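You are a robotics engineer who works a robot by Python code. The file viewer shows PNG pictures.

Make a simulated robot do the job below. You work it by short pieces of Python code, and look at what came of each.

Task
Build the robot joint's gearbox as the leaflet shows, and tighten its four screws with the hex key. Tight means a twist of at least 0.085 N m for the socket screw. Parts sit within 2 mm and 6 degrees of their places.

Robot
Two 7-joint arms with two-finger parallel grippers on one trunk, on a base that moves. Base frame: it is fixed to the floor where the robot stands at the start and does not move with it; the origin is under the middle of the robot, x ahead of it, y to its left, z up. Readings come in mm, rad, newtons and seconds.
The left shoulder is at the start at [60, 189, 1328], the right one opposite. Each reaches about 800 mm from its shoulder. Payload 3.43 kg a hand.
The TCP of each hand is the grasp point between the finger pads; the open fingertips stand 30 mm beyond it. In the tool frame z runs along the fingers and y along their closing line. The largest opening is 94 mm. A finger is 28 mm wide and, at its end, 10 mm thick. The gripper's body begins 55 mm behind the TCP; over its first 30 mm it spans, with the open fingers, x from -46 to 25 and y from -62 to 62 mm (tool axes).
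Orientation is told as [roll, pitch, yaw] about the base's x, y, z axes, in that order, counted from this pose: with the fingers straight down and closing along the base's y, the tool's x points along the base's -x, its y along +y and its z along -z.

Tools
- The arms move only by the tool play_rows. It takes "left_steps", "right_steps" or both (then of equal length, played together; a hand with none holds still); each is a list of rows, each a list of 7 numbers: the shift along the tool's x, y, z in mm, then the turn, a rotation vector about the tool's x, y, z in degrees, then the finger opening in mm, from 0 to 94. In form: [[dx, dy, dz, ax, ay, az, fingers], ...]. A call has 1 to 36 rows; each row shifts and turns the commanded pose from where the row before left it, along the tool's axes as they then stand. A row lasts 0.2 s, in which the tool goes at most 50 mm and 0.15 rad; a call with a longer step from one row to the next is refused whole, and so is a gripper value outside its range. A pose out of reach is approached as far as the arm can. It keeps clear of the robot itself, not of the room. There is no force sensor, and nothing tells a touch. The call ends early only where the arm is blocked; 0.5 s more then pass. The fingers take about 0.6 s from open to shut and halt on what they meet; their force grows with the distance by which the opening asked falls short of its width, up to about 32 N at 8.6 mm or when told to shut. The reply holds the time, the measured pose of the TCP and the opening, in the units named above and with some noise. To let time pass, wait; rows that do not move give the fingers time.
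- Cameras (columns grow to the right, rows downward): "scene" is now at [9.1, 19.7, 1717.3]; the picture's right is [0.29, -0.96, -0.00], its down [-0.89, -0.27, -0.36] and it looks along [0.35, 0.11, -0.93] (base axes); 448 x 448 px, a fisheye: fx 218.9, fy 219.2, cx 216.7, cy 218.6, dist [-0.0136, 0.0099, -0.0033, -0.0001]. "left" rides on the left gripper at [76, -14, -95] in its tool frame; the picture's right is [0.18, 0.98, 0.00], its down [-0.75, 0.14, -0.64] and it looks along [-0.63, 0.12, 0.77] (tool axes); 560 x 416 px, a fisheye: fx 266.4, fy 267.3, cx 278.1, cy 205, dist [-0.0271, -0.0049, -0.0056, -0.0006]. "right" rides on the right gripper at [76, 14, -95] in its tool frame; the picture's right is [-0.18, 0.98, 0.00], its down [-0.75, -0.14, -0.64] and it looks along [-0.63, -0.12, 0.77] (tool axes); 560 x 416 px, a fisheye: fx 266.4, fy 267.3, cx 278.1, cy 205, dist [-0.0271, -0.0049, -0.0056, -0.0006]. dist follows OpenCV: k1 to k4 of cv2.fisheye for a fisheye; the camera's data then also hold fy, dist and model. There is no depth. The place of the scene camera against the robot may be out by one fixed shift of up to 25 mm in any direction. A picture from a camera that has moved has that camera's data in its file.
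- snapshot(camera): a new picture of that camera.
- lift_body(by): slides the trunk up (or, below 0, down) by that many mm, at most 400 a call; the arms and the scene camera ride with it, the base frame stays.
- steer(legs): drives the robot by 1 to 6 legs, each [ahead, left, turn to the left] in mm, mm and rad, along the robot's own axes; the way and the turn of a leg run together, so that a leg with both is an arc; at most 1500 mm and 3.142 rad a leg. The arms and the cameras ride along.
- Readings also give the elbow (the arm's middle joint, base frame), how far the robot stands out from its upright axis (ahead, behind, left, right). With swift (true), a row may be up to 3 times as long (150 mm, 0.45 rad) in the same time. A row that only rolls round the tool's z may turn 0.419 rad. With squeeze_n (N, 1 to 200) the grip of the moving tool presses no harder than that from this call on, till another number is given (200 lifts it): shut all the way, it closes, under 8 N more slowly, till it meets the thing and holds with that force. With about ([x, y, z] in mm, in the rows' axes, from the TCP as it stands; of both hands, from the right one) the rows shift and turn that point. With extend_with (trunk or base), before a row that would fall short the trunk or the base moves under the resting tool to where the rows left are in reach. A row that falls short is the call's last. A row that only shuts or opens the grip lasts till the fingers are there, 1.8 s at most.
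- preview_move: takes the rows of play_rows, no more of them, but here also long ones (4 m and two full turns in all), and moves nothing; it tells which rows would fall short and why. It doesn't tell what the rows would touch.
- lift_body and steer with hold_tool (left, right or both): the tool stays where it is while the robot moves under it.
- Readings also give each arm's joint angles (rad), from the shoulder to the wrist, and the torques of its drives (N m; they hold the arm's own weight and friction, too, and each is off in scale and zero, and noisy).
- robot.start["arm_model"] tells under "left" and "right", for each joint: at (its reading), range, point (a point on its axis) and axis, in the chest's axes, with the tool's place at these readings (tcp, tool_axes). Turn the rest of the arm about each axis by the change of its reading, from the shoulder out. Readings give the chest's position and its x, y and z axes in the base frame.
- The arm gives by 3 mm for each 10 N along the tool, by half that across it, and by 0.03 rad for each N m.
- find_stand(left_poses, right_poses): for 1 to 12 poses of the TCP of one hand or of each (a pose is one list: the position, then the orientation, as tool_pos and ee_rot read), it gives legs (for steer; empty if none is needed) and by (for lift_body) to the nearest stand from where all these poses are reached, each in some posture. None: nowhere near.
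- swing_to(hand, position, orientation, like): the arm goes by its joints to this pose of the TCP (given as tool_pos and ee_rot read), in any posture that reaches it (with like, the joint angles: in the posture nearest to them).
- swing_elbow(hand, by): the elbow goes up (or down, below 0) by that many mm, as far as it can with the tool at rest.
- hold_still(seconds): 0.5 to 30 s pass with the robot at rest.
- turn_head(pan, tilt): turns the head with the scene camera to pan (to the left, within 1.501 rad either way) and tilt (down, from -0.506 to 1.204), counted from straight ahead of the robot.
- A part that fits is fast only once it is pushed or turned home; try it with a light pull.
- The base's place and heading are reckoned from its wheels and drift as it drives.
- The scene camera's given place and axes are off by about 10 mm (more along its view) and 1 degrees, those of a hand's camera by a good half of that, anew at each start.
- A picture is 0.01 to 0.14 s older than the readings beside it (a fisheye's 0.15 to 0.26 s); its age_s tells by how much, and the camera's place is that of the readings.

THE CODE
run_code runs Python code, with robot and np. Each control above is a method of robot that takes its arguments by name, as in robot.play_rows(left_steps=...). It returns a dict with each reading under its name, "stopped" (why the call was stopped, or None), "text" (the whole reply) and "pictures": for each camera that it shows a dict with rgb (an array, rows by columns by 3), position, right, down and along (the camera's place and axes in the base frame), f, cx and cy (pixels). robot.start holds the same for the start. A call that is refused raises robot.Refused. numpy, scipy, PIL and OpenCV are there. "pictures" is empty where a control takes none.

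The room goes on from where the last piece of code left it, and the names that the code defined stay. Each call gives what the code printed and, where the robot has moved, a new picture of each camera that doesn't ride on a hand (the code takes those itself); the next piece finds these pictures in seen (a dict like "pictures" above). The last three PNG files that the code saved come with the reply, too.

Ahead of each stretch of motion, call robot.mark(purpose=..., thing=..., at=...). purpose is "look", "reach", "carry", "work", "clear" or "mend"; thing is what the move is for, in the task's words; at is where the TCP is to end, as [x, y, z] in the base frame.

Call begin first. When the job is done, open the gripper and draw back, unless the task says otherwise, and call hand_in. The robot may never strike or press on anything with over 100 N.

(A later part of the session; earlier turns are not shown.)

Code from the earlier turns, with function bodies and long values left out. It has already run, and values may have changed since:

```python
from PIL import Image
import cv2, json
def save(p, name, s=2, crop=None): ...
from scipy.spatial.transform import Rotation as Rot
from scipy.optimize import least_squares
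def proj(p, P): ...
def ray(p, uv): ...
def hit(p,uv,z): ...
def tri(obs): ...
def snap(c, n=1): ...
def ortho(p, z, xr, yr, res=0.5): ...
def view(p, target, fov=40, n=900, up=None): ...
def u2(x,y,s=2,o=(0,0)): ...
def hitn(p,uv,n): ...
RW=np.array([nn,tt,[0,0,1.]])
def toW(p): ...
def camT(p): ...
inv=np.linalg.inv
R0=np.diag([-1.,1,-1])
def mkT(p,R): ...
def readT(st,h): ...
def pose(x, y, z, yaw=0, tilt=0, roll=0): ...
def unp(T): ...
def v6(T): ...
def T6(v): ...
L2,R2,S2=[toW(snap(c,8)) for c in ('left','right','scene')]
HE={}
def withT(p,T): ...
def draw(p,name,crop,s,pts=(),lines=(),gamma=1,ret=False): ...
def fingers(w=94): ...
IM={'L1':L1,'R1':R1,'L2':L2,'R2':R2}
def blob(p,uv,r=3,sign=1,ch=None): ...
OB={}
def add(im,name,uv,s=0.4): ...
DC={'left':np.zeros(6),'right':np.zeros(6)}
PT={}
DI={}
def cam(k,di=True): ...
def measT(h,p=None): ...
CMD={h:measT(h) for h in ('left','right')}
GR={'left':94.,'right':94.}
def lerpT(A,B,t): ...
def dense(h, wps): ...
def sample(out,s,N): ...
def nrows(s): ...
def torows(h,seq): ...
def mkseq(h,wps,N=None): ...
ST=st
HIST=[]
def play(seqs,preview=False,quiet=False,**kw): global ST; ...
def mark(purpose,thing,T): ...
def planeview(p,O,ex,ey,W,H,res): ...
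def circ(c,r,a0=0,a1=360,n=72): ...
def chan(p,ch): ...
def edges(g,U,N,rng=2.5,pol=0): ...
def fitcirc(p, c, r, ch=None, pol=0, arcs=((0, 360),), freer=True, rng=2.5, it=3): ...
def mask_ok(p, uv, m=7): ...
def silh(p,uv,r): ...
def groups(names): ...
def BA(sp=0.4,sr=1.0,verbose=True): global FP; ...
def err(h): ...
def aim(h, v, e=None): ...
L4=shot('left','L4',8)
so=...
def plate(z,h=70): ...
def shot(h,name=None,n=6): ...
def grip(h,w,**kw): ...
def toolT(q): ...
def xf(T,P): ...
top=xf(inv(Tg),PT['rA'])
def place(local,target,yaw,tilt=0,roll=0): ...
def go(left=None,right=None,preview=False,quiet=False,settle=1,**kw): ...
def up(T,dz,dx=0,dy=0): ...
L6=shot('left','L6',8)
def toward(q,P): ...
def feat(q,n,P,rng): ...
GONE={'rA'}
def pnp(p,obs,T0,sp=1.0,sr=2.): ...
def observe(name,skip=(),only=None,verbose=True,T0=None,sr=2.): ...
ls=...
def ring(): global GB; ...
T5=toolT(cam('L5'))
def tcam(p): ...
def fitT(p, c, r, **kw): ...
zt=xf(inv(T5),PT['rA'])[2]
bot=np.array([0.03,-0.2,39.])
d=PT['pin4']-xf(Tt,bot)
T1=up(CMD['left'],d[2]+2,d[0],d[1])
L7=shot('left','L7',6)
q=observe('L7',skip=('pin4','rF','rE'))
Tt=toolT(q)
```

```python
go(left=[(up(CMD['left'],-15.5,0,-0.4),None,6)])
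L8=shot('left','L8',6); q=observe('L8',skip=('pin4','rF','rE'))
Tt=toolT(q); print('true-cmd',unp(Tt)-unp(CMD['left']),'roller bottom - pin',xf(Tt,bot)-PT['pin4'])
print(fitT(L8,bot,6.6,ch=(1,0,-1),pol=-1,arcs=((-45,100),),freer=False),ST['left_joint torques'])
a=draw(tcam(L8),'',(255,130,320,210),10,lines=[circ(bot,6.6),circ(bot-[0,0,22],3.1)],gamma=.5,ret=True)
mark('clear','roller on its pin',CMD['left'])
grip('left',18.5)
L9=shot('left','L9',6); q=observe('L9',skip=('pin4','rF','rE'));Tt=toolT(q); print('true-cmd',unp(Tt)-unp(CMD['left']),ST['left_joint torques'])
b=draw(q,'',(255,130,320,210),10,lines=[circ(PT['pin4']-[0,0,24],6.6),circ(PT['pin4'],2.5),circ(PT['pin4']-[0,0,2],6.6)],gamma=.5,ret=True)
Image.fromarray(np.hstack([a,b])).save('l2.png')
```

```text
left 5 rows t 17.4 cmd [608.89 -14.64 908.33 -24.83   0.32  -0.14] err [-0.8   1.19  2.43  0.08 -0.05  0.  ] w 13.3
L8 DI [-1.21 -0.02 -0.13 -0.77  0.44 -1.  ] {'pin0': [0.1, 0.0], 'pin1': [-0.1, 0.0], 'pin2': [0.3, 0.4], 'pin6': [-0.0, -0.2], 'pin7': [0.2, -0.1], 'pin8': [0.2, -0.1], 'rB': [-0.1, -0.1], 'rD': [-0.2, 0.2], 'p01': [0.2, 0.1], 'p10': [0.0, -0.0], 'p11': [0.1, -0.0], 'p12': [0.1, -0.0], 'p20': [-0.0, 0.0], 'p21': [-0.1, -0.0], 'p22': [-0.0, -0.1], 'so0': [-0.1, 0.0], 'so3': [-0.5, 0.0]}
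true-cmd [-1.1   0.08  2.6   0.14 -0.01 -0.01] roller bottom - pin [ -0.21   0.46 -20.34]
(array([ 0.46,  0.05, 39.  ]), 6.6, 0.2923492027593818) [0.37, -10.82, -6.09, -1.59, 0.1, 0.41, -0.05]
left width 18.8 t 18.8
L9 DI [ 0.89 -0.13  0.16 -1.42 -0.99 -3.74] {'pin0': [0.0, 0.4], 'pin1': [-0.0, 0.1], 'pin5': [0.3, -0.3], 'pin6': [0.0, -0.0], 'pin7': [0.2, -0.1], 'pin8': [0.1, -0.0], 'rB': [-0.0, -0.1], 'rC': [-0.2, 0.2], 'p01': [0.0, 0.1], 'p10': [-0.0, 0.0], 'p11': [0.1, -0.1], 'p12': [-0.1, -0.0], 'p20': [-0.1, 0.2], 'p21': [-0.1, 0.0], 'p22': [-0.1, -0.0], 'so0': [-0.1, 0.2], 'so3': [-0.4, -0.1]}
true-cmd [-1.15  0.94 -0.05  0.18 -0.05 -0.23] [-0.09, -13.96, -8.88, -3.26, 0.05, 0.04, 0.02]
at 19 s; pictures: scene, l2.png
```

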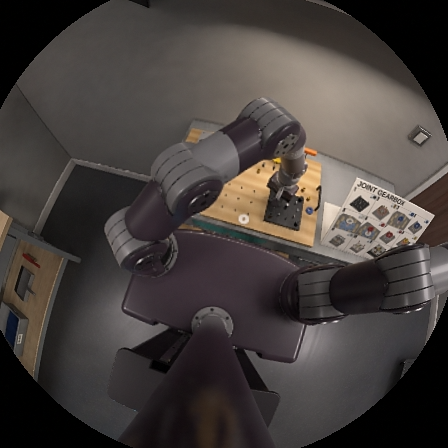

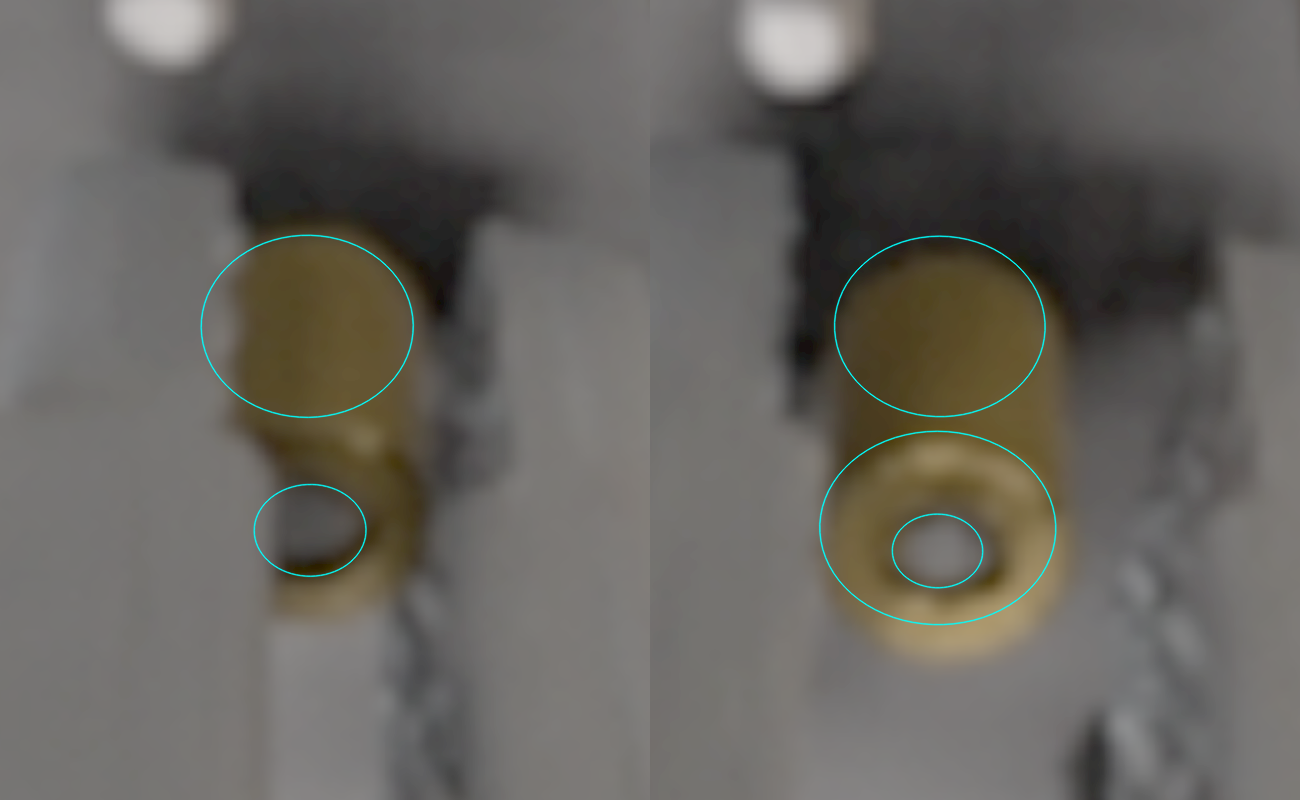

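```python
q=cam('L9'); P=PT['pin4']; print(P)
print('top outer',fitcirc(q,P,6.6,(1,0,-1),-1,arcs=((-140,90),)))
print('pin',fitcirc(q,P,2.5,(-1,0,1),-1))
print('bottom',fitcirc(q,P-[0,0,22],6.6,(1,0,-1),-1,arcs=((70,240),)))
# plate corners
cn={'pc3':{'L6':(597,34),'L2':(329,115),'R2':(872,157),'L1':(383,95),'R1':(800,120)},'pc0':{'L6':(226,166),'L2':(166,123),'R2':(652,166),'R1':(628,130)}}
for n,d in cn.items(): print(n,tri([(cam(i),u2(*uv)) for i,uv in d.items()]))
def fitline(q,A,B,ch=None,pol=0,rng=2.5,n=40):
    P=np.linspace(A,B,n); U=proj(q,P); t=proj(q,P+.01*(np.array(B)-A)/np.linalg.norm(np.array(B)-A))-U; N=np.stack([t[:,1],-t[:,0]],-1); N/=np.linalg.norm(N,axis=1)[:,None]
    s,w=edges(chan(q,ch),U,N,rng,pol); return (U+s[:,None]*N)[w>0]
c=GB[:2]; ya=np.radians(GB[2]); Rg=Rot.from_euler('z',ya).as_matrix()
def gb(x,y,z): return np.r_[c,0]+Rg@[x,y,0]+[0,0,z]
for z in (868,870,872):
    out=[]
    for im,A,B in (('L6',gb(-60,-69,z),gb(-20,-69,z)),('L2',gb(-30,-69,z),gb(10,-69,z)),('R2',gb(-60,69,z),gb(-55,69,z)),('R2',gb(69,-68,z),gb(69,-62,z)),('L2',gb(69,-20,z),gb(69,30,z)),('L6',gb(69,-35,z),gb(69,10,z)),('L6',gb(-69,-30,z),gb(-69,50,z)),('L6',gb(-60,69,z),gb(20,69,z)),('R2',gb(-60,-69,z),gb(50,-69,z))):
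        U=fitline(cam(im),A,B,(1,0,-1),0,3); X=(hit(cam(im),U,z)-np.r_[c,0])@Rg; out.append(np.median(X[:,0 if abs(A[0]-B[0])<3 else 1]))
    print(z,np.array(out))
save(L9,'l.png')
```

```text
[608.05 -15.37 892.27]
top outer (array([608.77, -15.08, 892.27]), np.float64(6.672865895886331), 0.12135496534431359)
pin (array([608.49, -14.67, 892.27]), np.float64(3.0912589716726875), 0.2567950766439559)
bottom (array([608.75, -15.  , 870.27]), np.float64(7.017979590068915), 0.28761070307292147)
pc3 (array([523.37,  11.79, 871.02]), [array([-0.8, -0.7]), array([-0.5,  0.2]), array([0.3, 0.3]), array([ 0.7, -0.2]), array([-0.3,  0.2])])
pc0 (array([ 522.35, -126.98,  869.31]), [array([-0.6, -0.5]), array([ 0.3, -0.3]), array([0.5, 0.4]), array([-0.3,  0.4])])
868 [-71.25 -71.02  71.65  71.03  70.16  70.79 -69.75  69.96 -70.54]
870 [-69.75 -69.44  70.4   69.51  68.91  69.22 -69.69  69.86 -70.77]
872 [-68.3  -67.66  69.15  67.99  67.74  67.66 -69.74  69.72 -71.07]
at 19 s; pictures: l.png
```

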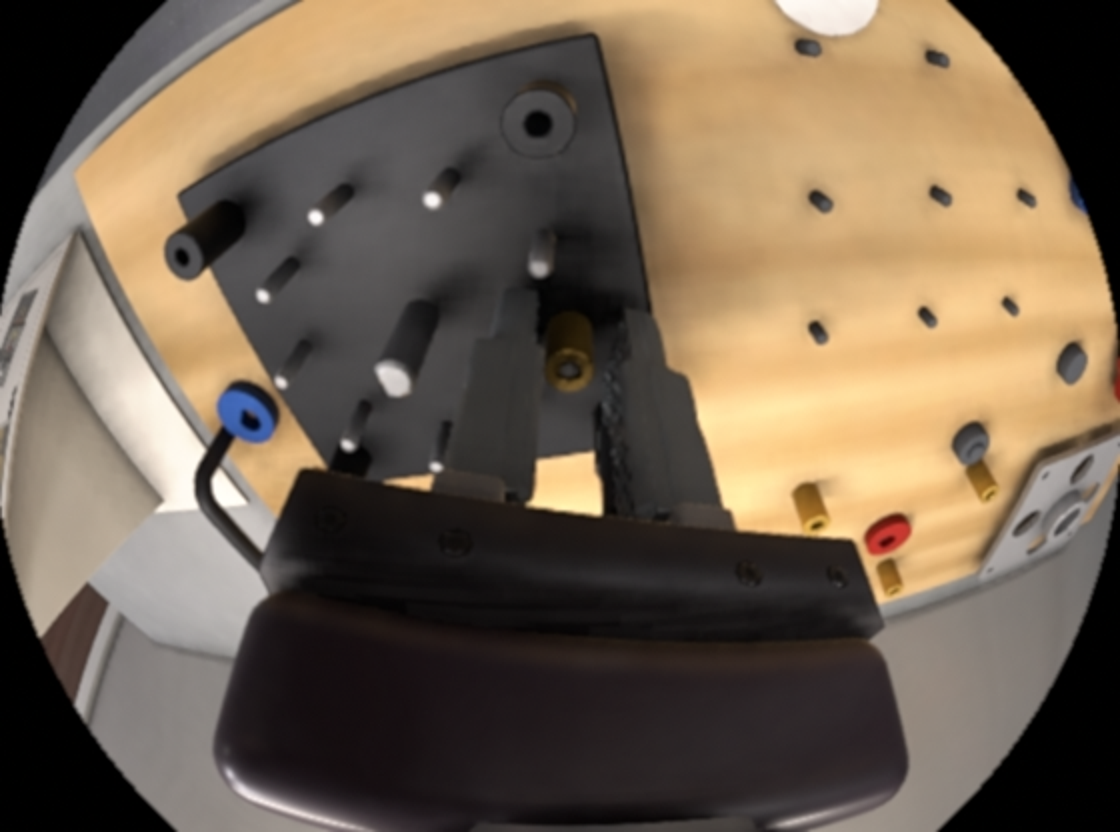

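```python
S2['h']='scene'
obj={'post1':{'L3':(347,368),'L4':(289,455),'L6':(950,408),'L9':(974,451),'L2':(530,389)},
'post2':{'L2':(632,360),'L6':(1045,330),'L9':(1075,366),'R2':(1040,329),'L1':(620,291)},
'redcam':{'L3':(299,448),'L6':(873,495),'L9':(889,537),'L2':(476,440),'L1':(490,363),'R2':(937,429)},
'bluecam':{'L6':(271,373),'L9':(245,412),'R2':(614,317),'R1':(602,249)},
'yhub':{'L3':(139,505),'L4':(90,575)},
'keybase':{'L3':(80,440),'L1':(287,371),'R1':(686,423),'L2':(244,438)},
'keytube':{'L3':(61,468),'L1':(276,388),'R1':(691,448),'L2':(231,462)},
'keyh':{'L3':(28,530),'R1':(705,493)},
'keyh_r':{'L3':(8,514),'R1':(667,499),'L1':(223,421),'L2':(173,502)},
'rI':{'L3':(78,476),'L4':(38,528),'R1':(679,456),'L1':(277,400)},
'hand_a':{'R1':(574,265),'R2':(578,335),'L2':(118,270),'L1':(188,214)},
'hand_b':{'R1':(593,373),'R2':(600,468),'L2':(137,357),'L1':(200,295)},
'sc0':{'L3':(56,393),'R1':(713,379),'R2':(744,466),'L2':(244,399),'L1':(294,330)},
'sc3':{'L3':(183,425),'L4':(122,503),'L6':(770,525),'L1':(418,348)},
'coverhub':{'L1':(644,418),'L2':(657,501),'R1':(993,369),'R2':(1042,436),'L6':(1052,487)},
}
for n,d in obj.items():
    X,e=tri([(cam(i),u2(*uv)) for i,uv in d.items()]); print(n,X,np.abs(e).max())
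Image.fromarray(np.hstack([view(cam('R1'),(845,-70,900),32,700),view(cam('L3'),(845,-50,900),36,700)])).save('v.png')
S3=toW(snap('scene',10)); Image.fromarray(view(S3,(800,-30,880),22,900)).save('v2.png')
```

```text
post1 [712.98 170.12 865.57] 1.3
post2 [673.09 240.03 864.97] 0.6
redcam [778.15 133.35 862.22] 0.5
bluecam [ 619.37 -161.47  861.61] 1.3
yhub [824.94   8.16 902.31] 0.3
keybase [830.75 -99.82 859.16] 0.8
keytube [ 832.23 -100.54  891.77] 0.4
keyh [832.04 -98.63 955.94] 0.9
keyh_r [ 831.24 -136.1   955.14] 0.6
rI [ 863.39 -111.35  873.29] 0.6
hand_a [ 628.82 -186.2   882.71] 9.0
hand_b [ 726.11 -186.65  887.86] 0.7
sc0 [761.28 -74.49 877.83] 0.6
sc3 [762.49  60.42 877.96] 0.6
coverhub [801.17 297.75 884.44] 1.1
at 19 s; pictures: v.png, v2.png
```

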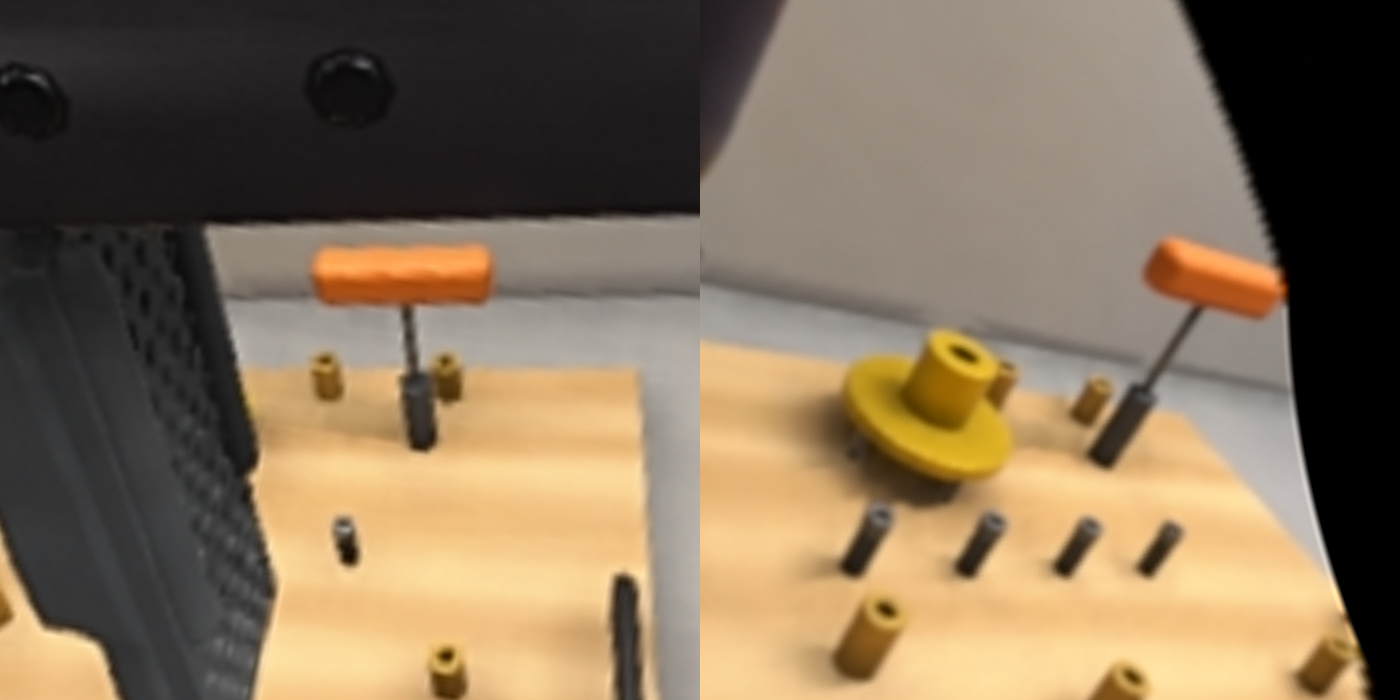

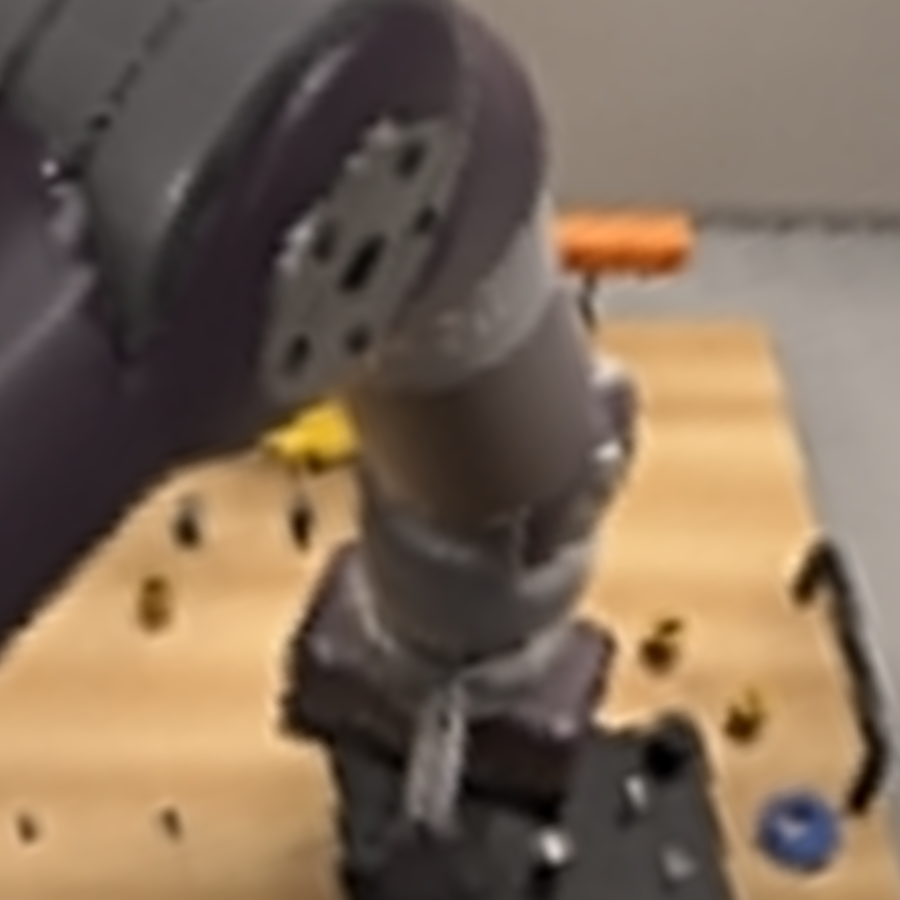

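```python
AM=robot.start['arm_model']
def fk(h,q):
    m=AM[h]; T=np.eye(4)
    for i in range(7):
        a=np.array(m['axis'][i]); a/=np.linalg.norm(a); p=np.array(m['point'][i]); R=Rot.from_rotvec(a*(q[i]-m['at'][i])).as_matrix()
        T=T@mkT(p-R@p,R)
    A=np.array(m['tool_axes']).T; U,_,Vt=np.linalg.svd(A)
    return T@mkT(m['tcp'],U@Vt)
def chestT(st):
    A=RW@np.array(st['chest axes']).T; U,_,Vt=np.linalg.svd(A); return mkT(RW@np.array(st['chest position']),U@Vt)
print(unp(chestT(ST)@fk('left',ST['left_joint angles'])),unp(CMD['left'])); print(unp(chestT(ST)@fk('right',ST['right_joint angles'])),unp(CMD['right'])); print(chestT(ST)[:3,3])
def ik(h,T,C=None,q0=None):
    C=chestT(ST) if C is None else C; rg=np.array(AM[h]['range']); q0=np.clip(ST[h+'_joint angles'] if q0 is None else q0,rg[:,0]+.02,rg[:,1]-.02)
    s=least_squares(lambda q:np.r_[v6(inv(T)@C@fk(h,q)),.3*(q-q0)],q0,bounds=(rg[:,0]+.01,rg[:,1]-.01))
    return s.x,v6(inv(T)@C@fk(h,s.x))
def tobase(T): return list(map(float,np.r_[RW.T@T[:3,3],Rot.from_matrix(RW.T@T[:3,:3]@R0).as_euler('xyz')]))
for dz in (0,50,95,130):
    q,e=ik('right',pose(832,-100,975,90),up(chestT(ST),dz),[0,1.2,.1,.8,0,.9,-1.5]); print(dz,q,e)
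for y in (90,-90): print(robot.find_stand(right_poses=[tobase(pose(832,-100,975,y))]))
def prev(h,Ts):
    rows=torows(h,[(T,GR[h]) for T in Ts]); print(robot.preview_move(**{h+'_steps':rows})['text'])
prev('right',[pose(600,-220,1060,45)]+[pose(x,-100,975,90) for x in (780,800,810,820,826,832,838)])
```

```text
[608.07 -14.22 910.23 -24.61   0.27  -0.2 ] [608.89 -14.64 908.33 -24.83   0.32  -0.14]
[ 498.16 -519.5  1042.29   -0.18   29.73    0.18] [ 500. -520. 1040.    0.   30.    0.]
[ 208.42   86.33 1212.9 ]
0 [-0.01  1.29 -0.21  1.11 -0.    0.95 -1.57] [ 0.05 14.96  4.38  6.04 -0.02  0.  ]
50 [-0.01  1.43 -0.21  0.97 -0.    0.95 -1.57] [ 0.02  6.35  0.89  2.34 -0.01  0.  ]
95 [-0.01  1.57 -0.21  0.84 -0.    0.95 -1.57] [ 0.01  3.6   0.01  1.21 -0.    0.  ]
130 [-0.01  1.68 -0.21  0.73 -0.    0.95 -1.57] [ 0.02  5.23 -0.55  1.61 -0.01  0.  ]
{'stopped': None, 'text': 'legs: [[0.0, -75.0, 0.0], [0.0, 0.0, 1.571]]\nby: 0.0', 'legs': [[0.0, -75.0, 0.0], [0.0, 0.0, 1.571]], 'by': 0.0, 'pictures': {}}
{'stopped': None, 'text': 'legs: [[0.0, -75.0, 0.0], [0.0, 0.0, 1.571]]\nby: 0.0', 'legs': [[0.0, -75.0, 0.0], [0.0, 0.0, 1.571]], 'by': 0.0, 'pictures': {}}
right hand would fall short: row 5, 6, 7, 8 (row 5: joint 6 at its end (1 is at the shoulder); short by 5.0 mm and 0.0 rad; no clear posture reaches the last pose from here; it does with the base 100.0 mm ahead and 0.0 to the left; it does with the tool turned by [-0.087, -0.244, 0.0] rad about the base axes; with extend_with the robot looks for a place from which the rows are in reach)
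at 19 s; pictures: scene
```

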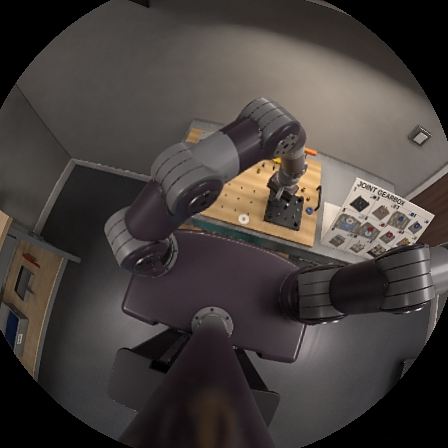

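```python
FILLED={4}
EL=np.array([-1.2,-0.2,-0.2,0,0,0]); ZR=876.6
def feat0(q,n,P,rng,_f=feat):
    if n.startswith('pin') and int(n[3]) in FILLED: return None
    return _f(q,n,P,rng)
feat=feat0
def rtarget(n,yaw,tilt=0):
    # roller's top on the tool axis, 18 mm beyond the TCP
    P=PT[n].copy(); P[2]=ZR
    return place(np.array([0,0,18.]),P,yaw,tilt)
def to_roller(n,yaw,tilt=0,w=24,rise=55,zt=955,via=(),h='left'):
    T=aim(h,unp(rtarget(n,yaw,tilt)),EL); A=up(CMD[h],rise); B=T.copy(); B[2,3]=zt
    mark('reach','next roller',T)
    go(**{h:[(A,GR[h],25,28)]+list(via)+[(B,w,42,28),(T,w,22)]})
def look_roller(n,name,h='left'):
    p=shot(h,name,6); q=observe(name,skip=(n,),verbose=False); Tt=toolT(q)
    P=PT[n].copy(); P[2]=ZR
    c,r,e=fitcirc(q,P,3.1,(.5,.5,0),1,rng=3.5); c2,r2,e2=fitcirc(q,c,6.6,(0,0,1),1,arcs=((toward(q,c)+80,toward(q,c)+280),))
    top=xf(inv(Tt),(c+c2)/2); ax=Tt[:3,:3].T@[0,0,1.]
    print(name,'n',sum(k[0]==name for k in OB),'true-cmd',unp(Tt)-unp(CMD[h]),'hole',c,round(r,2),'rim',c2,round(r2,2),'in tool',top,ax)
    im=draw(q,'',(250,130,330,210),7,lines=[circ(c,3.1),circ(c2,6.6),circ(c2-[0,0,22],6.6)],gamma=.6,ret=True)
    full=cv2.resize(p['rgb'],(754,560),interpolation=cv2.INTER_CUBIC); Image.fromarray(np.hstack([full,im])).save('l.png')
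    return top,ax
to_roller('rB',25)
top,ax=look_roller('rB','L10')
```

```text
left 13 rows t 21.6 cmd [741.59 186.58 894.8   25.    -0.     0.  ] err [-1.85  1.58 -1.34 -0.1   0.01  0.06] w 24.0
L10 n 3 true-cmd [-1.23  0.3   1.53 -0.11 -0.01  0.03] hole [740.43 186.23 876.6 ] 2.93 rim [739.22 185.48 876.6 ] 8.2 in tool [ 0.91 -0.72 19.73] [ 0.  0. -1.]
at 22 s; pictures: scene, l.png
```

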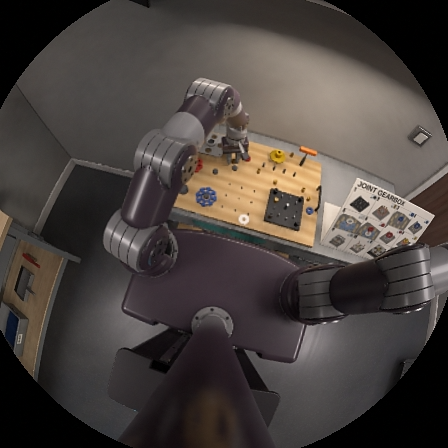

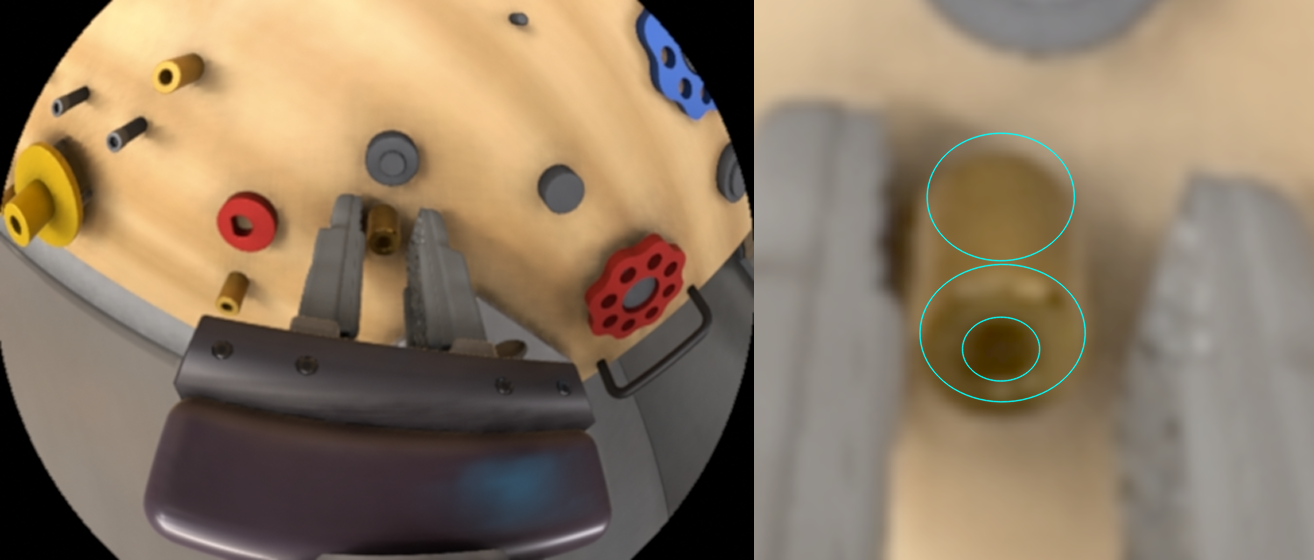

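```python
EE={'left':EL,'right':np.array([-1.5,0.3,0.3,0,0,0])}
def prior(p):
    h=p['h']; a=unp(p['cmd'])+EE[h]; b=unp(measT(h,p)); c=unp(readT(p['st'],h))
    f=lambda x:(x-a+180)%360-180
    v=a+np.r_[[.2]*3,[.4]*3]*f(b)+np.r_[[.2]*3,[.4]*3]*f(c)
    return pose(*v)@HE[h]@T6(DC[h])
def obs2(name,sp=.6,**kw):
    return observe(name,T0=prior(IM[name]),**kw)
def pnp(p,obs,T0,sp=.6,sr=2.):
    if not obs: return T0,{}
    X=np.array([PT[n] for n in obs]); U=np.array([obs[n][0] for n in obs]); S=np.array([obs[n][1] for n in obs])
    K=HE[p['h']]; Tc=lambda d:T0@inv(K)@T6(d)@K
    f=lambda d:np.r_[((proj(withT(p,Tc(d)),X)-U)/S[:,None]).ravel(),d/np.array([sp]*3+[sr]*3)]
    so=least_squares(f,np.zeros(6),loss='soft_l1',f_scale=1.5); T=Tc(so.x)
    return T,dict(zip(obs,proj(withT(p,T),X)-U))
def look_roller(n,name,h='left',new=True):
    p=shot(h,name,6) if new else IM[name]; q=obs2(name,skip=(n,),verbose=False); Tt=toolT(q)
    P=PT[n].copy(); P[2]=ZR
    c,r,e=fitcirc(q,P,3.1,(.5,.5,0),1,rng=3.5)
    top=xf(inv(Tt),c); ax=Tt[:3,:3].T@[0,0,1.]
    print(name,'n',sum(k[0]==name for k in OB),'true-cmd',unp(Tt)-unp(CMD[h]),'hole',c,round(r,2),'in tool',top,ax)
    im=draw(q,'',(250,130,330,210),7,lines=[circ(c,3.1),circ(c,6.6),circ(c-[0,0,22],6.6)],gamma=.6,ret=True)
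    full=cv2.resize(p['rgb'],(754,560),interpolation=cv2.INTER_CUBIC); Image.fromarray(np.hstack([full,im])).save('l.png')
    return top,ax
def carry_roller(n,k,top,ax,name,yaw,tilt=0,rise=62,via=(),h='left'):
    global bot
    grip(h,0,squeeze_n=12); assert 11.5<ST[h+'_gripper_width']<15
    GONE.add(n); ax=ax*[1,0,1]; bot=np.array([top[0],-0.15,top[2]])-22*ax
    Th=aim(h,unp(place(bot,PT['pin%d'%k]+[0,0,6],yaw,tilt)),EL)
    mark('carry','roller onto its pin',Th)
    go(**{h:[(up(CMD[h],rise),None,30,30)]+list(via)+[(up(Th,22),None,42,20),(Th,None,15)]},settle=2)
    return look_hover(k,name,h)
def look_hover(k,name,h='left'):
    global bot
    p=shot(h,name,8); q=obs2(name,skip=('pin%d'%k,)); Tt=toolT(q); P=PT['pin%d'%k]
    B=xf(Tt,bot); a=toward(q,B)
    c,r,e=fitcirc(q,B,6.65,(1,0,-1),-1,arcs=((a-80,a+40),),freer=False)
    print('true-cmd',unp(Tt)-unp(CMD[h]),'bottom-pin: predicted',B-P,'seen',c-P,round(e,2))
    ls=[circ(PT['pin%d'%j],2.5) for j in range(9)]+[circ(PT[n],2.8) for n in so]+[circ(B,6.65),circ(B+[0,0,22],3.1),circ(P-[0,0,22],2.5)]
    im=draw(q,'',(250,130,330,210),9,lines=ls,gamma=.55,ret=True); full=draw(q,'',(60,0,560,360),2,lines=ls,gamma=.7,ret=True)
    Image.fromarray(np.hstack([full,im])).save('l2.png')
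    return B-P,c-P
top,ax=look_roller('rB','L10',new=False)
dp,ds=carry_roller('rB',3,top,ax,'L11',-20)
```

```text
L10 n 3 true-cmd [-1.19  0.29  1.47 -0.1  -0.06  0.04] hole [740.42 186.19 876.6 ] 2.93 in tool [ 0.24 -0.64 19.67] [ 0.  0. -1.]
left width 13.0 t 23.1
left 13 rows t 25.9 cmd [633.44 -35.47 940.14 -20.    -0.     0.  ] err [-1.77  0.48  1.38 -0.04 -0.14 -0.08] w 12.9
L11 DI [-0.53 -0.76 -0.44 -1.41  1.43 -0.73] {'pin0': [0.3, -0.0], 'pin1': [0.2, 0.0], 'pin5': [-0.1, -0.4], 'pin6': [-0.1, -0.0], 'pin7': [0.2, -0.2], 'pin8': [0.3, -0.1], 'rC': [-0.1, -0.2], 'rD': [-0.1, 0.1], 'rF': [-0.3, 0.2], 'rG': [-0.1, 0.1], 'p10': [0.1, -0.0], 'p11': [0.3, 0.0], 'p12': [-0.0, -0.0], 'p20': [0.1, -0.0], 'p21': [0.1, -0.0], 'p22': [0.1, -0.0], 'so0': [-0.1, -0.1], 'so1': [0.0, 0.3], 'so2': [0.0, 0.2], 'so3': [-0.4, 0.1]}
true-cmd [-2.54  0.26  1.36  0.05 -0.07 -0.03] bottom-pin: predicted [-1.4   0.45  7.56] seen [ 1.28 -0.07  7.56] 0.3
at 26 s; pictures: scene, l.png, l2.png
```

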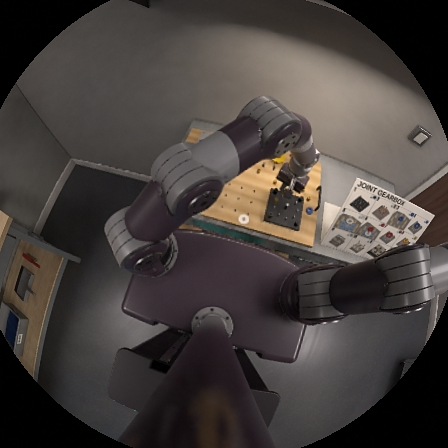

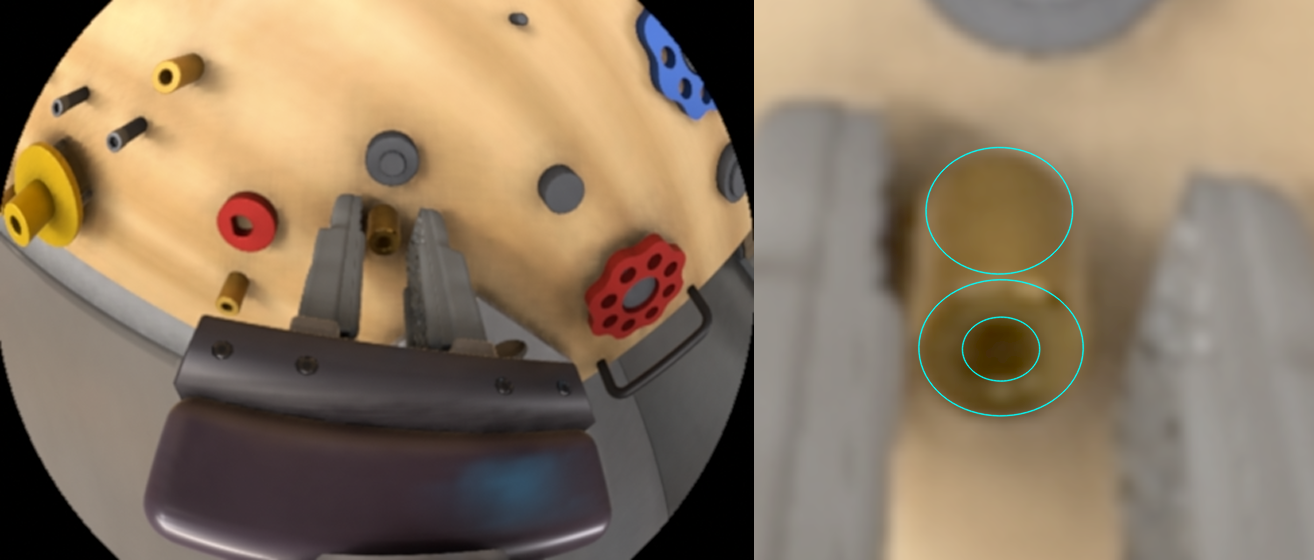

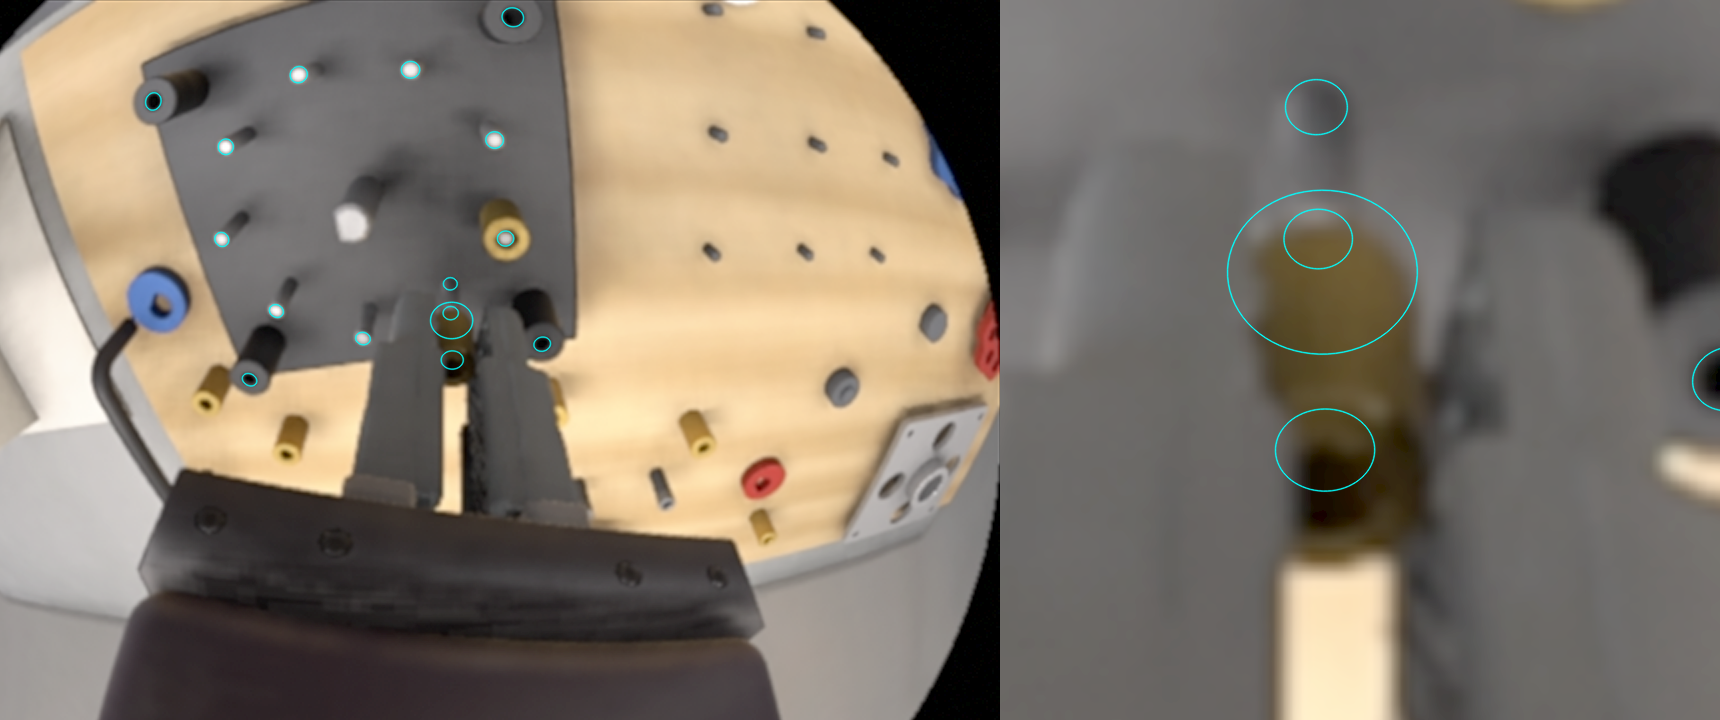

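```python
def inhand(name,zb,h='left'):
    # bottom of the held roller, from its lower edge, for a given depth along the tool
    p=IM[name]; q=cam(name); Tt=toolT(q); B=xf(Tt,[bot[0],bot[1],zb]); a=toward(q,B)
    c,r,e=fitcirc(q,B,6.65,(1,0,-1),-1,arcs=((a-80,a+40),),freer=False,rng=5,it=4)
    return xf(inv(Tt),c),e
b,e=inhand('L11',40.1); print(b,e); bot=np.array([b[0],-0.15,40.1])
def start_on(k,name,new,depth=6,h='left'):
    Tt=toolT(cam(name)); d=PT['pin%d'%k]-xf(Tt,bot); print('correct',d)
    T1=up(CMD[h],d[2]+2,d[0],d[1]); tq=ST[h+'_joint torques']
    go(**{h:[(T1,None,3),(up(T1,-2-depth),None,4)]},settle=1)
    p=shot(h,new,6); q=obs2(new,skip=('pin%d'%k,),verbose=False); Tt=toolT(q)
    print('true-cmd',unp(Tt)-unp(CMD[h]),'bottom-pin',xf(Tt,bot)-PT['pin%d'%k],'in hand',inhand(new,bot[2])[0],'dtorque',np.array(ST[h+'_joint torques'])-tq)
    draw(tcam(p),'l2.png',(255,130,320,210),8,lines=[circ(bot,6.6),circ(bot-[0,0,22],3.1)],gamma=.5)
start_on(3,'L11','L12')
for k in IM:
    p=IM[k]
    if 'st' in p and p['h']=='left':
        c=unp(p['cmd']); print(k,'vis',unp(toolT(cam(k)))[:3]-c[:3],'tcp',unp(readT(p['st'],'left'))[:3]-c[:3],'cam',unp(measT('left',p))[:3]-c[:3],'fk',unp(chestT(ST)@fk('left',p['st']['left_joint angles']))[:3]-c[:3],RW@p['st']['chest position'])
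```

```text
[-1.64  0.08 40.1 ] 0.3052737778789139
correct [-0.35  0.18 -9.13]
left 7 rows t 28.3 cmd [633.09 -35.29 925.01 -20.    -0.     0.  ] err [-1.11  0.57  0.22  0.06  0.15 -0.05] w 12.9
true-cmd [-1.55  0.24 -0.59  0.05  0.05  0.17] bottom-pin [ 1.12  0.08 -7.95] in hand [-1.4  0.3 40.1] dtorque [-0.04  0.69  0.44  0.53 -0.22  0.43  0.05]
L3 vis [-1.2  -0.33 -0.44] tcp [-1.34  0.17 -0.1 ] cam [-2.02  0.56 -0.08] fk [-3.22 -1.19 -0.36] [ 206.91   87.42 1213.1 ]
L4 vis [-1.58 -0.42 -0.46] tcp [-0.34 -1.2   0.32] cam [-0.71 -0.57 -1.72] fk [-1.44 -1.87  0.25] [ 207.01   87.13 1213.1 ]
L5 vis [-1.48 -0.31 -0.81] tcp [-1.92 -1.19  0.72] cam [-1.42  0.85  0.22] fk [-2.39 -1.18  0.45] [ 207.01   87.13 1213.1 ]
L6 vis [-0.98 -0.86  0.44] tcp [-0.11 -0.56  0.94] cam [-2.02 -1.68  0.54] fk [-1.86 -0.13  0.61] [ 208.36   86.21 1212.9 ]
L7 vis [-1.   -0.26  0.37] tcp [ 0.51 -0.25  1.97] cam [-0.5   0.09 -0.4 ] fk [-1.64 -0.36  0.32] [ 208.45   85.92 1212.9 ]
L8 vis [-1.1   0.08  2.6 ] tcp [-0.82  0.03  2.27] cam [-0.8   1.19  2.43] fk [-0.82 -0.09  2.81] [ 207.82   86.24 1213.1 ]
L9 vis [-1.15  0.94 -0.05] tcp [-0.43  0.79  0.67] cam [-1.47  0.25  0.07] fk [-1.63  0.1   0.7 ] [ 208.42   86.33 1212.9 ]
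L10 vis [-1.19  0.29  1.47] tcp [-0.46  0.29 -0.7 ] cam [-1.85  1.58 -1.34] fk [-2.49  0.8   0.12] [ 208.43   86.65 1212.1 ]
L11 vis [-2.54  0.26  1.36] tcp [-1.55 -0.63  1.76] cam [-1.77  0.48  1.38] fk [-3.35 -0.02  0.6 ] [ 207.5    85.93 1211.7 ]
L12 vis [-1.55  0.24 -0.59] tcp [-1.9  -0.62  1.39] cam [-1.11  0.57  0.22] fk [-1.97  0.37  0.26] [ 207.6    85.96 1211.7 ]
at 28 s; pictures: scene, l2.png
```

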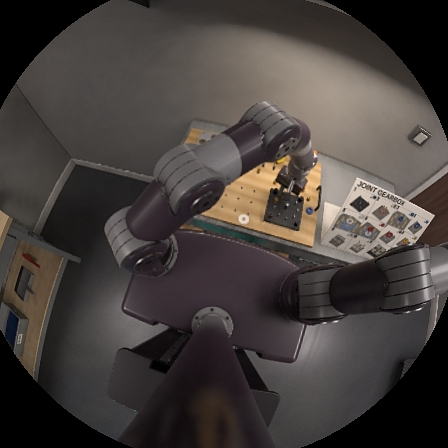

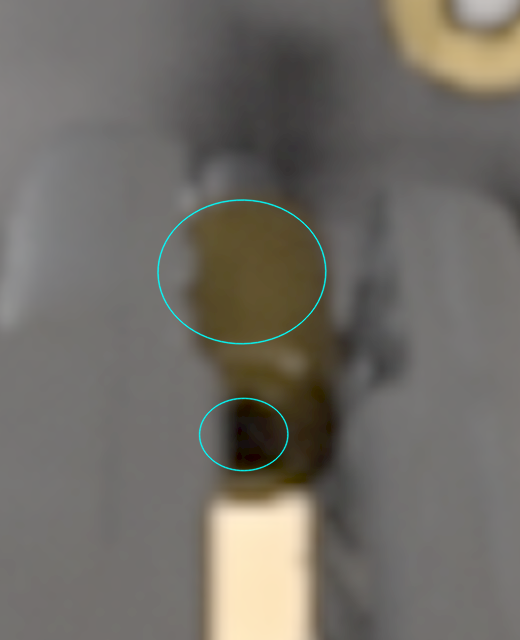

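```python
def finish(k,cur,n1,n2,to=-20.,h='left',w=18.5):
    Tt=toolT(cam(cur)); dz=to-(xf(Tt,bot)-PT['pin%d'%k])[2]
    go(**{h:[(up(CMD[h],dz),None,6)]})
    p=shot(h,n1,6); q=obs2(n1,skip=('pin%d'%k,),verbose=False); Tt=toolT(q); P=PT['pin%d'%k]
    print('true-cmd',unp(Tt)-unp(CMD[h]),'bottom-pin',xf(Tt,bot)-P,'in hand',inhand(n1,bot[2])[0],ST[h+'_joint torques'])
    ls=[circ(P-[0,0,22],6.6),circ(P,2.5),circ(P,6.6)]
    a=draw(q,'',(255,130,320,210),9,lines=ls,gamma=.5,ret=True)
    mark('clear','roller on its pin',CMD[h]); grip(h,w); FILLED.add(k)
    p=shot(h,n2,6); q=obs2(n2,verbose=False); Tt=toolT(q); print('true-cmd',unp(Tt)-unp(CMD[h]),ST[h+'_joint torques'])
    a0=toward(q,P); print('top',fitcirc(q,P,6.6,(1,0,-1),-1,arcs=((a0+60,a0+300),))[0]-P,'foot',fitcirc(q,P-[0,0,22],6.65,(1,0,-1),-1,arcs=((a0-80,a0+80),),freer=False)[0]-P)
    b=draw(q,'',(255,130,320,210),9,lines=ls,gamma=.5,ret=True)
    Image.fromarray(np.hstack([a,b])).save('l2.png')
finish(3,'L12','L13','L14')
```

```text
left 5 rows t 29.8 cmd [633.09 -35.29 912.95 -20.    -0.     0.  ] err [-2.12 -0.91 -0.89 -0.09  0.02 -0.01] w 12.9
true-cmd [-1.95 -0.19 -0.98  0.06  0.18 -0.04] bottom-pin [  0.76  -0.51 -20.38] in hand [-1.26  0.46 40.1 ] [0.13, -15.14, -8.34, -2.76, 0.35, 0.15, -0.08]
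left width 18.0 t 30.4
true-cmd [-2.72 -0.28 -0.83  0.03  0.12  0.1 ] [0.37, -14.64, -9.36, -3.76, 0.14, -0.02, -0.06]
top [1.15 0.55 0.  ] foot [  0.55   0.05 -22.  ]
at 30 s; pictures: scene, l2.png
```

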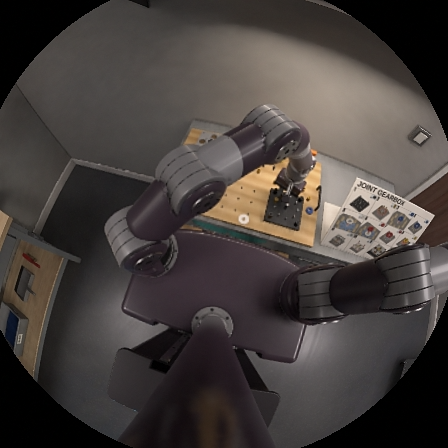

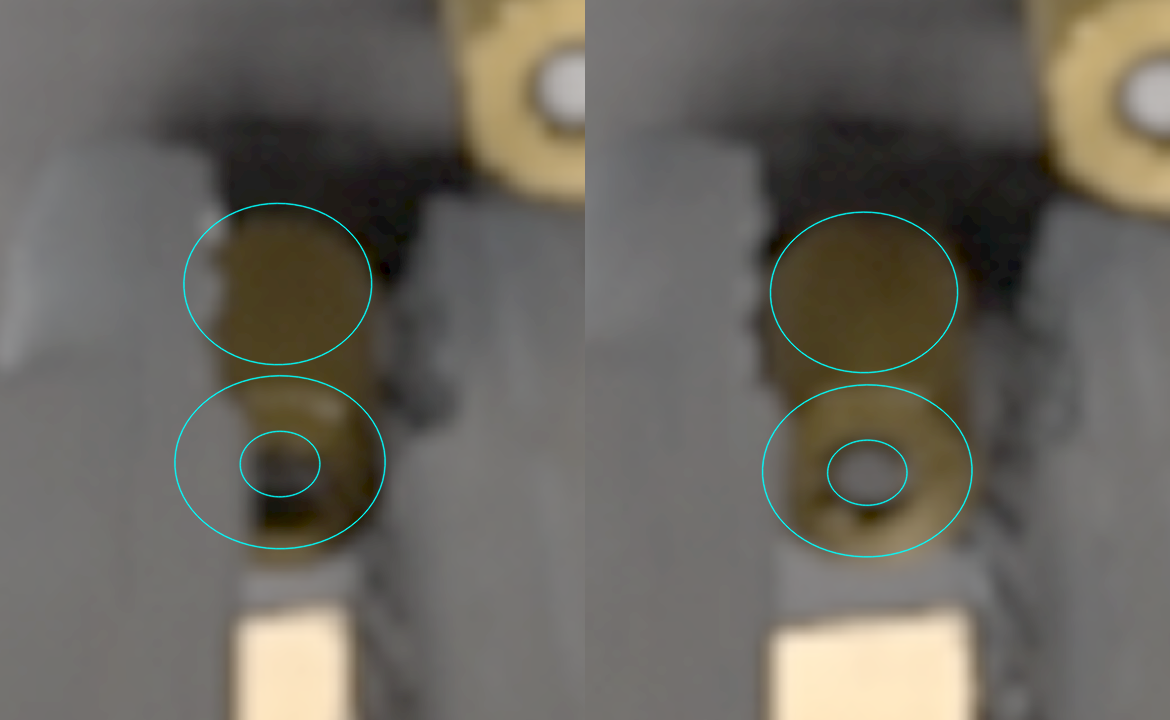

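```python
EL[:]=[-1.6,0,0,0,0,0]
def to_roller(n,yaw,tilt=0,w=24,rise=55,zt=955,via=(),h='left'):
    T=aim(h,unp(rtarget(n,yaw,tilt)),EL); A=up(CMD[h],rise); B=T.copy(); B[2,3]=zt
    mark('reach','next roller',T)
    go(**{h:[(A,GR[h],25,28)]+list(via)+[(B,w,42,28),(T,w,20)]},settle=2)
def carry_roller(n,k,top,ax,name,yaw,tilt=0,rise=62,via=(),h='left'):
    global bot
    grip(h,0,squeeze_n=12); assert 11.5<ST[h+'_gripper_width']<15
    p=shot(h,name+'g',6); q=obs2(name+'g',skip=(n,),verbose=False); Tt=toolT(q); print('shut: true-cmd',unp(Tt)-unp(CMD[h]))
    zt=.5*(xf(inv(Tt),np.r_[PT[n][:2],ZR])[2]+18.0)
    GONE.add(n); ax=ax*[1,0,1]; bot=np.array([top[0],-0.15,zt])-22*ax
    Th=aim(h,unp(place(bot,PT['pin%d'%k]+[0,0,6],yaw,tilt)),EL)
    mark('carry','roller onto its pin',Th)
    go(**{h:[(up(CMD[h],rise),None,30,30)]+list(via)+[(up(Th,22),None,42,20),(Th,None,12)]},settle=2)
    look_hover(k,name,h)
    b,e=inhand(name,bot[2]); print('in hand',bot,'->',b,e); bot=np.array([b[0],-0.05,b[2]])
to_roller('rD',-10)
top,ax=look_roller('rD','L15'); assert np.abs(top[:2]).max()<3.5
carry_roller('rD',2,top,ax,'L16',-20)
```

```text
left 12 rows t 33.0 cmd [727.43  74.22 894.6  -10.    -0.     0.  ] err [-1.18  2.37 -0.11  0.09 -0.02  0.28] w 23.8
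L15 n 5 true-cmd [-1.48  0.39 -0.57  0.06  0.05  0.22] hole [726.55  75.06 876.6 ] 3.13 in tool [-0.5   0.48 17.43] [-0.  0. -1.]
left width 13.3 t 34.5
shut: true-cmd [-2.02  0.19 -0.69 -0.01 -0.09  0.12]
left 11 rows t 37.2 cmd [638.42 -66.42 937.92 -20.    -0.     0.  ] err [ 0.88  0.86 -1.12  0.04 -0.23 -0.1 ] w 13.3
L16 DI [-1.25 -1.59 -1.63 -2.95  0.56  0.38] {'pin0': [0.2, -0.0], 'pin1': [0.4, -0.0], 'pin5': [-0.3, -0.1], 'pin6': [-0.4, -0.1], 'pin7': [0.0, -0.1], 'pin8': [0.2, -0.1], 'rC': [-0.2, -0.1], 'rE': [-0.3, 0.3], 'rG': [-0.2, 0.1], 'p10': [0.1, 0.0], 'p11': [0.2, 0.0], 'p20': [0.1, 0.0], 'p21': [0.0, -0.0], 'p22': [0.1, 0.1], 'so0': [-0.0, -0.0], 'so1': [0.1, 0.2], 'so2': [-0.1, 0.1]}
true-cmd [-1.23  0.01 -0.61  0.05 -0.08 -0.03] bottom-pin: predicted [0.32 0.01 5.39] seen [ 1.53 -0.35  5.39] 0.26
in hand [-0.48 -0.15 39.65] -> [-1.75 -0.06 39.65] 0.2805169118520228
at 37 s; pictures: scene, l.png, l2.png
```

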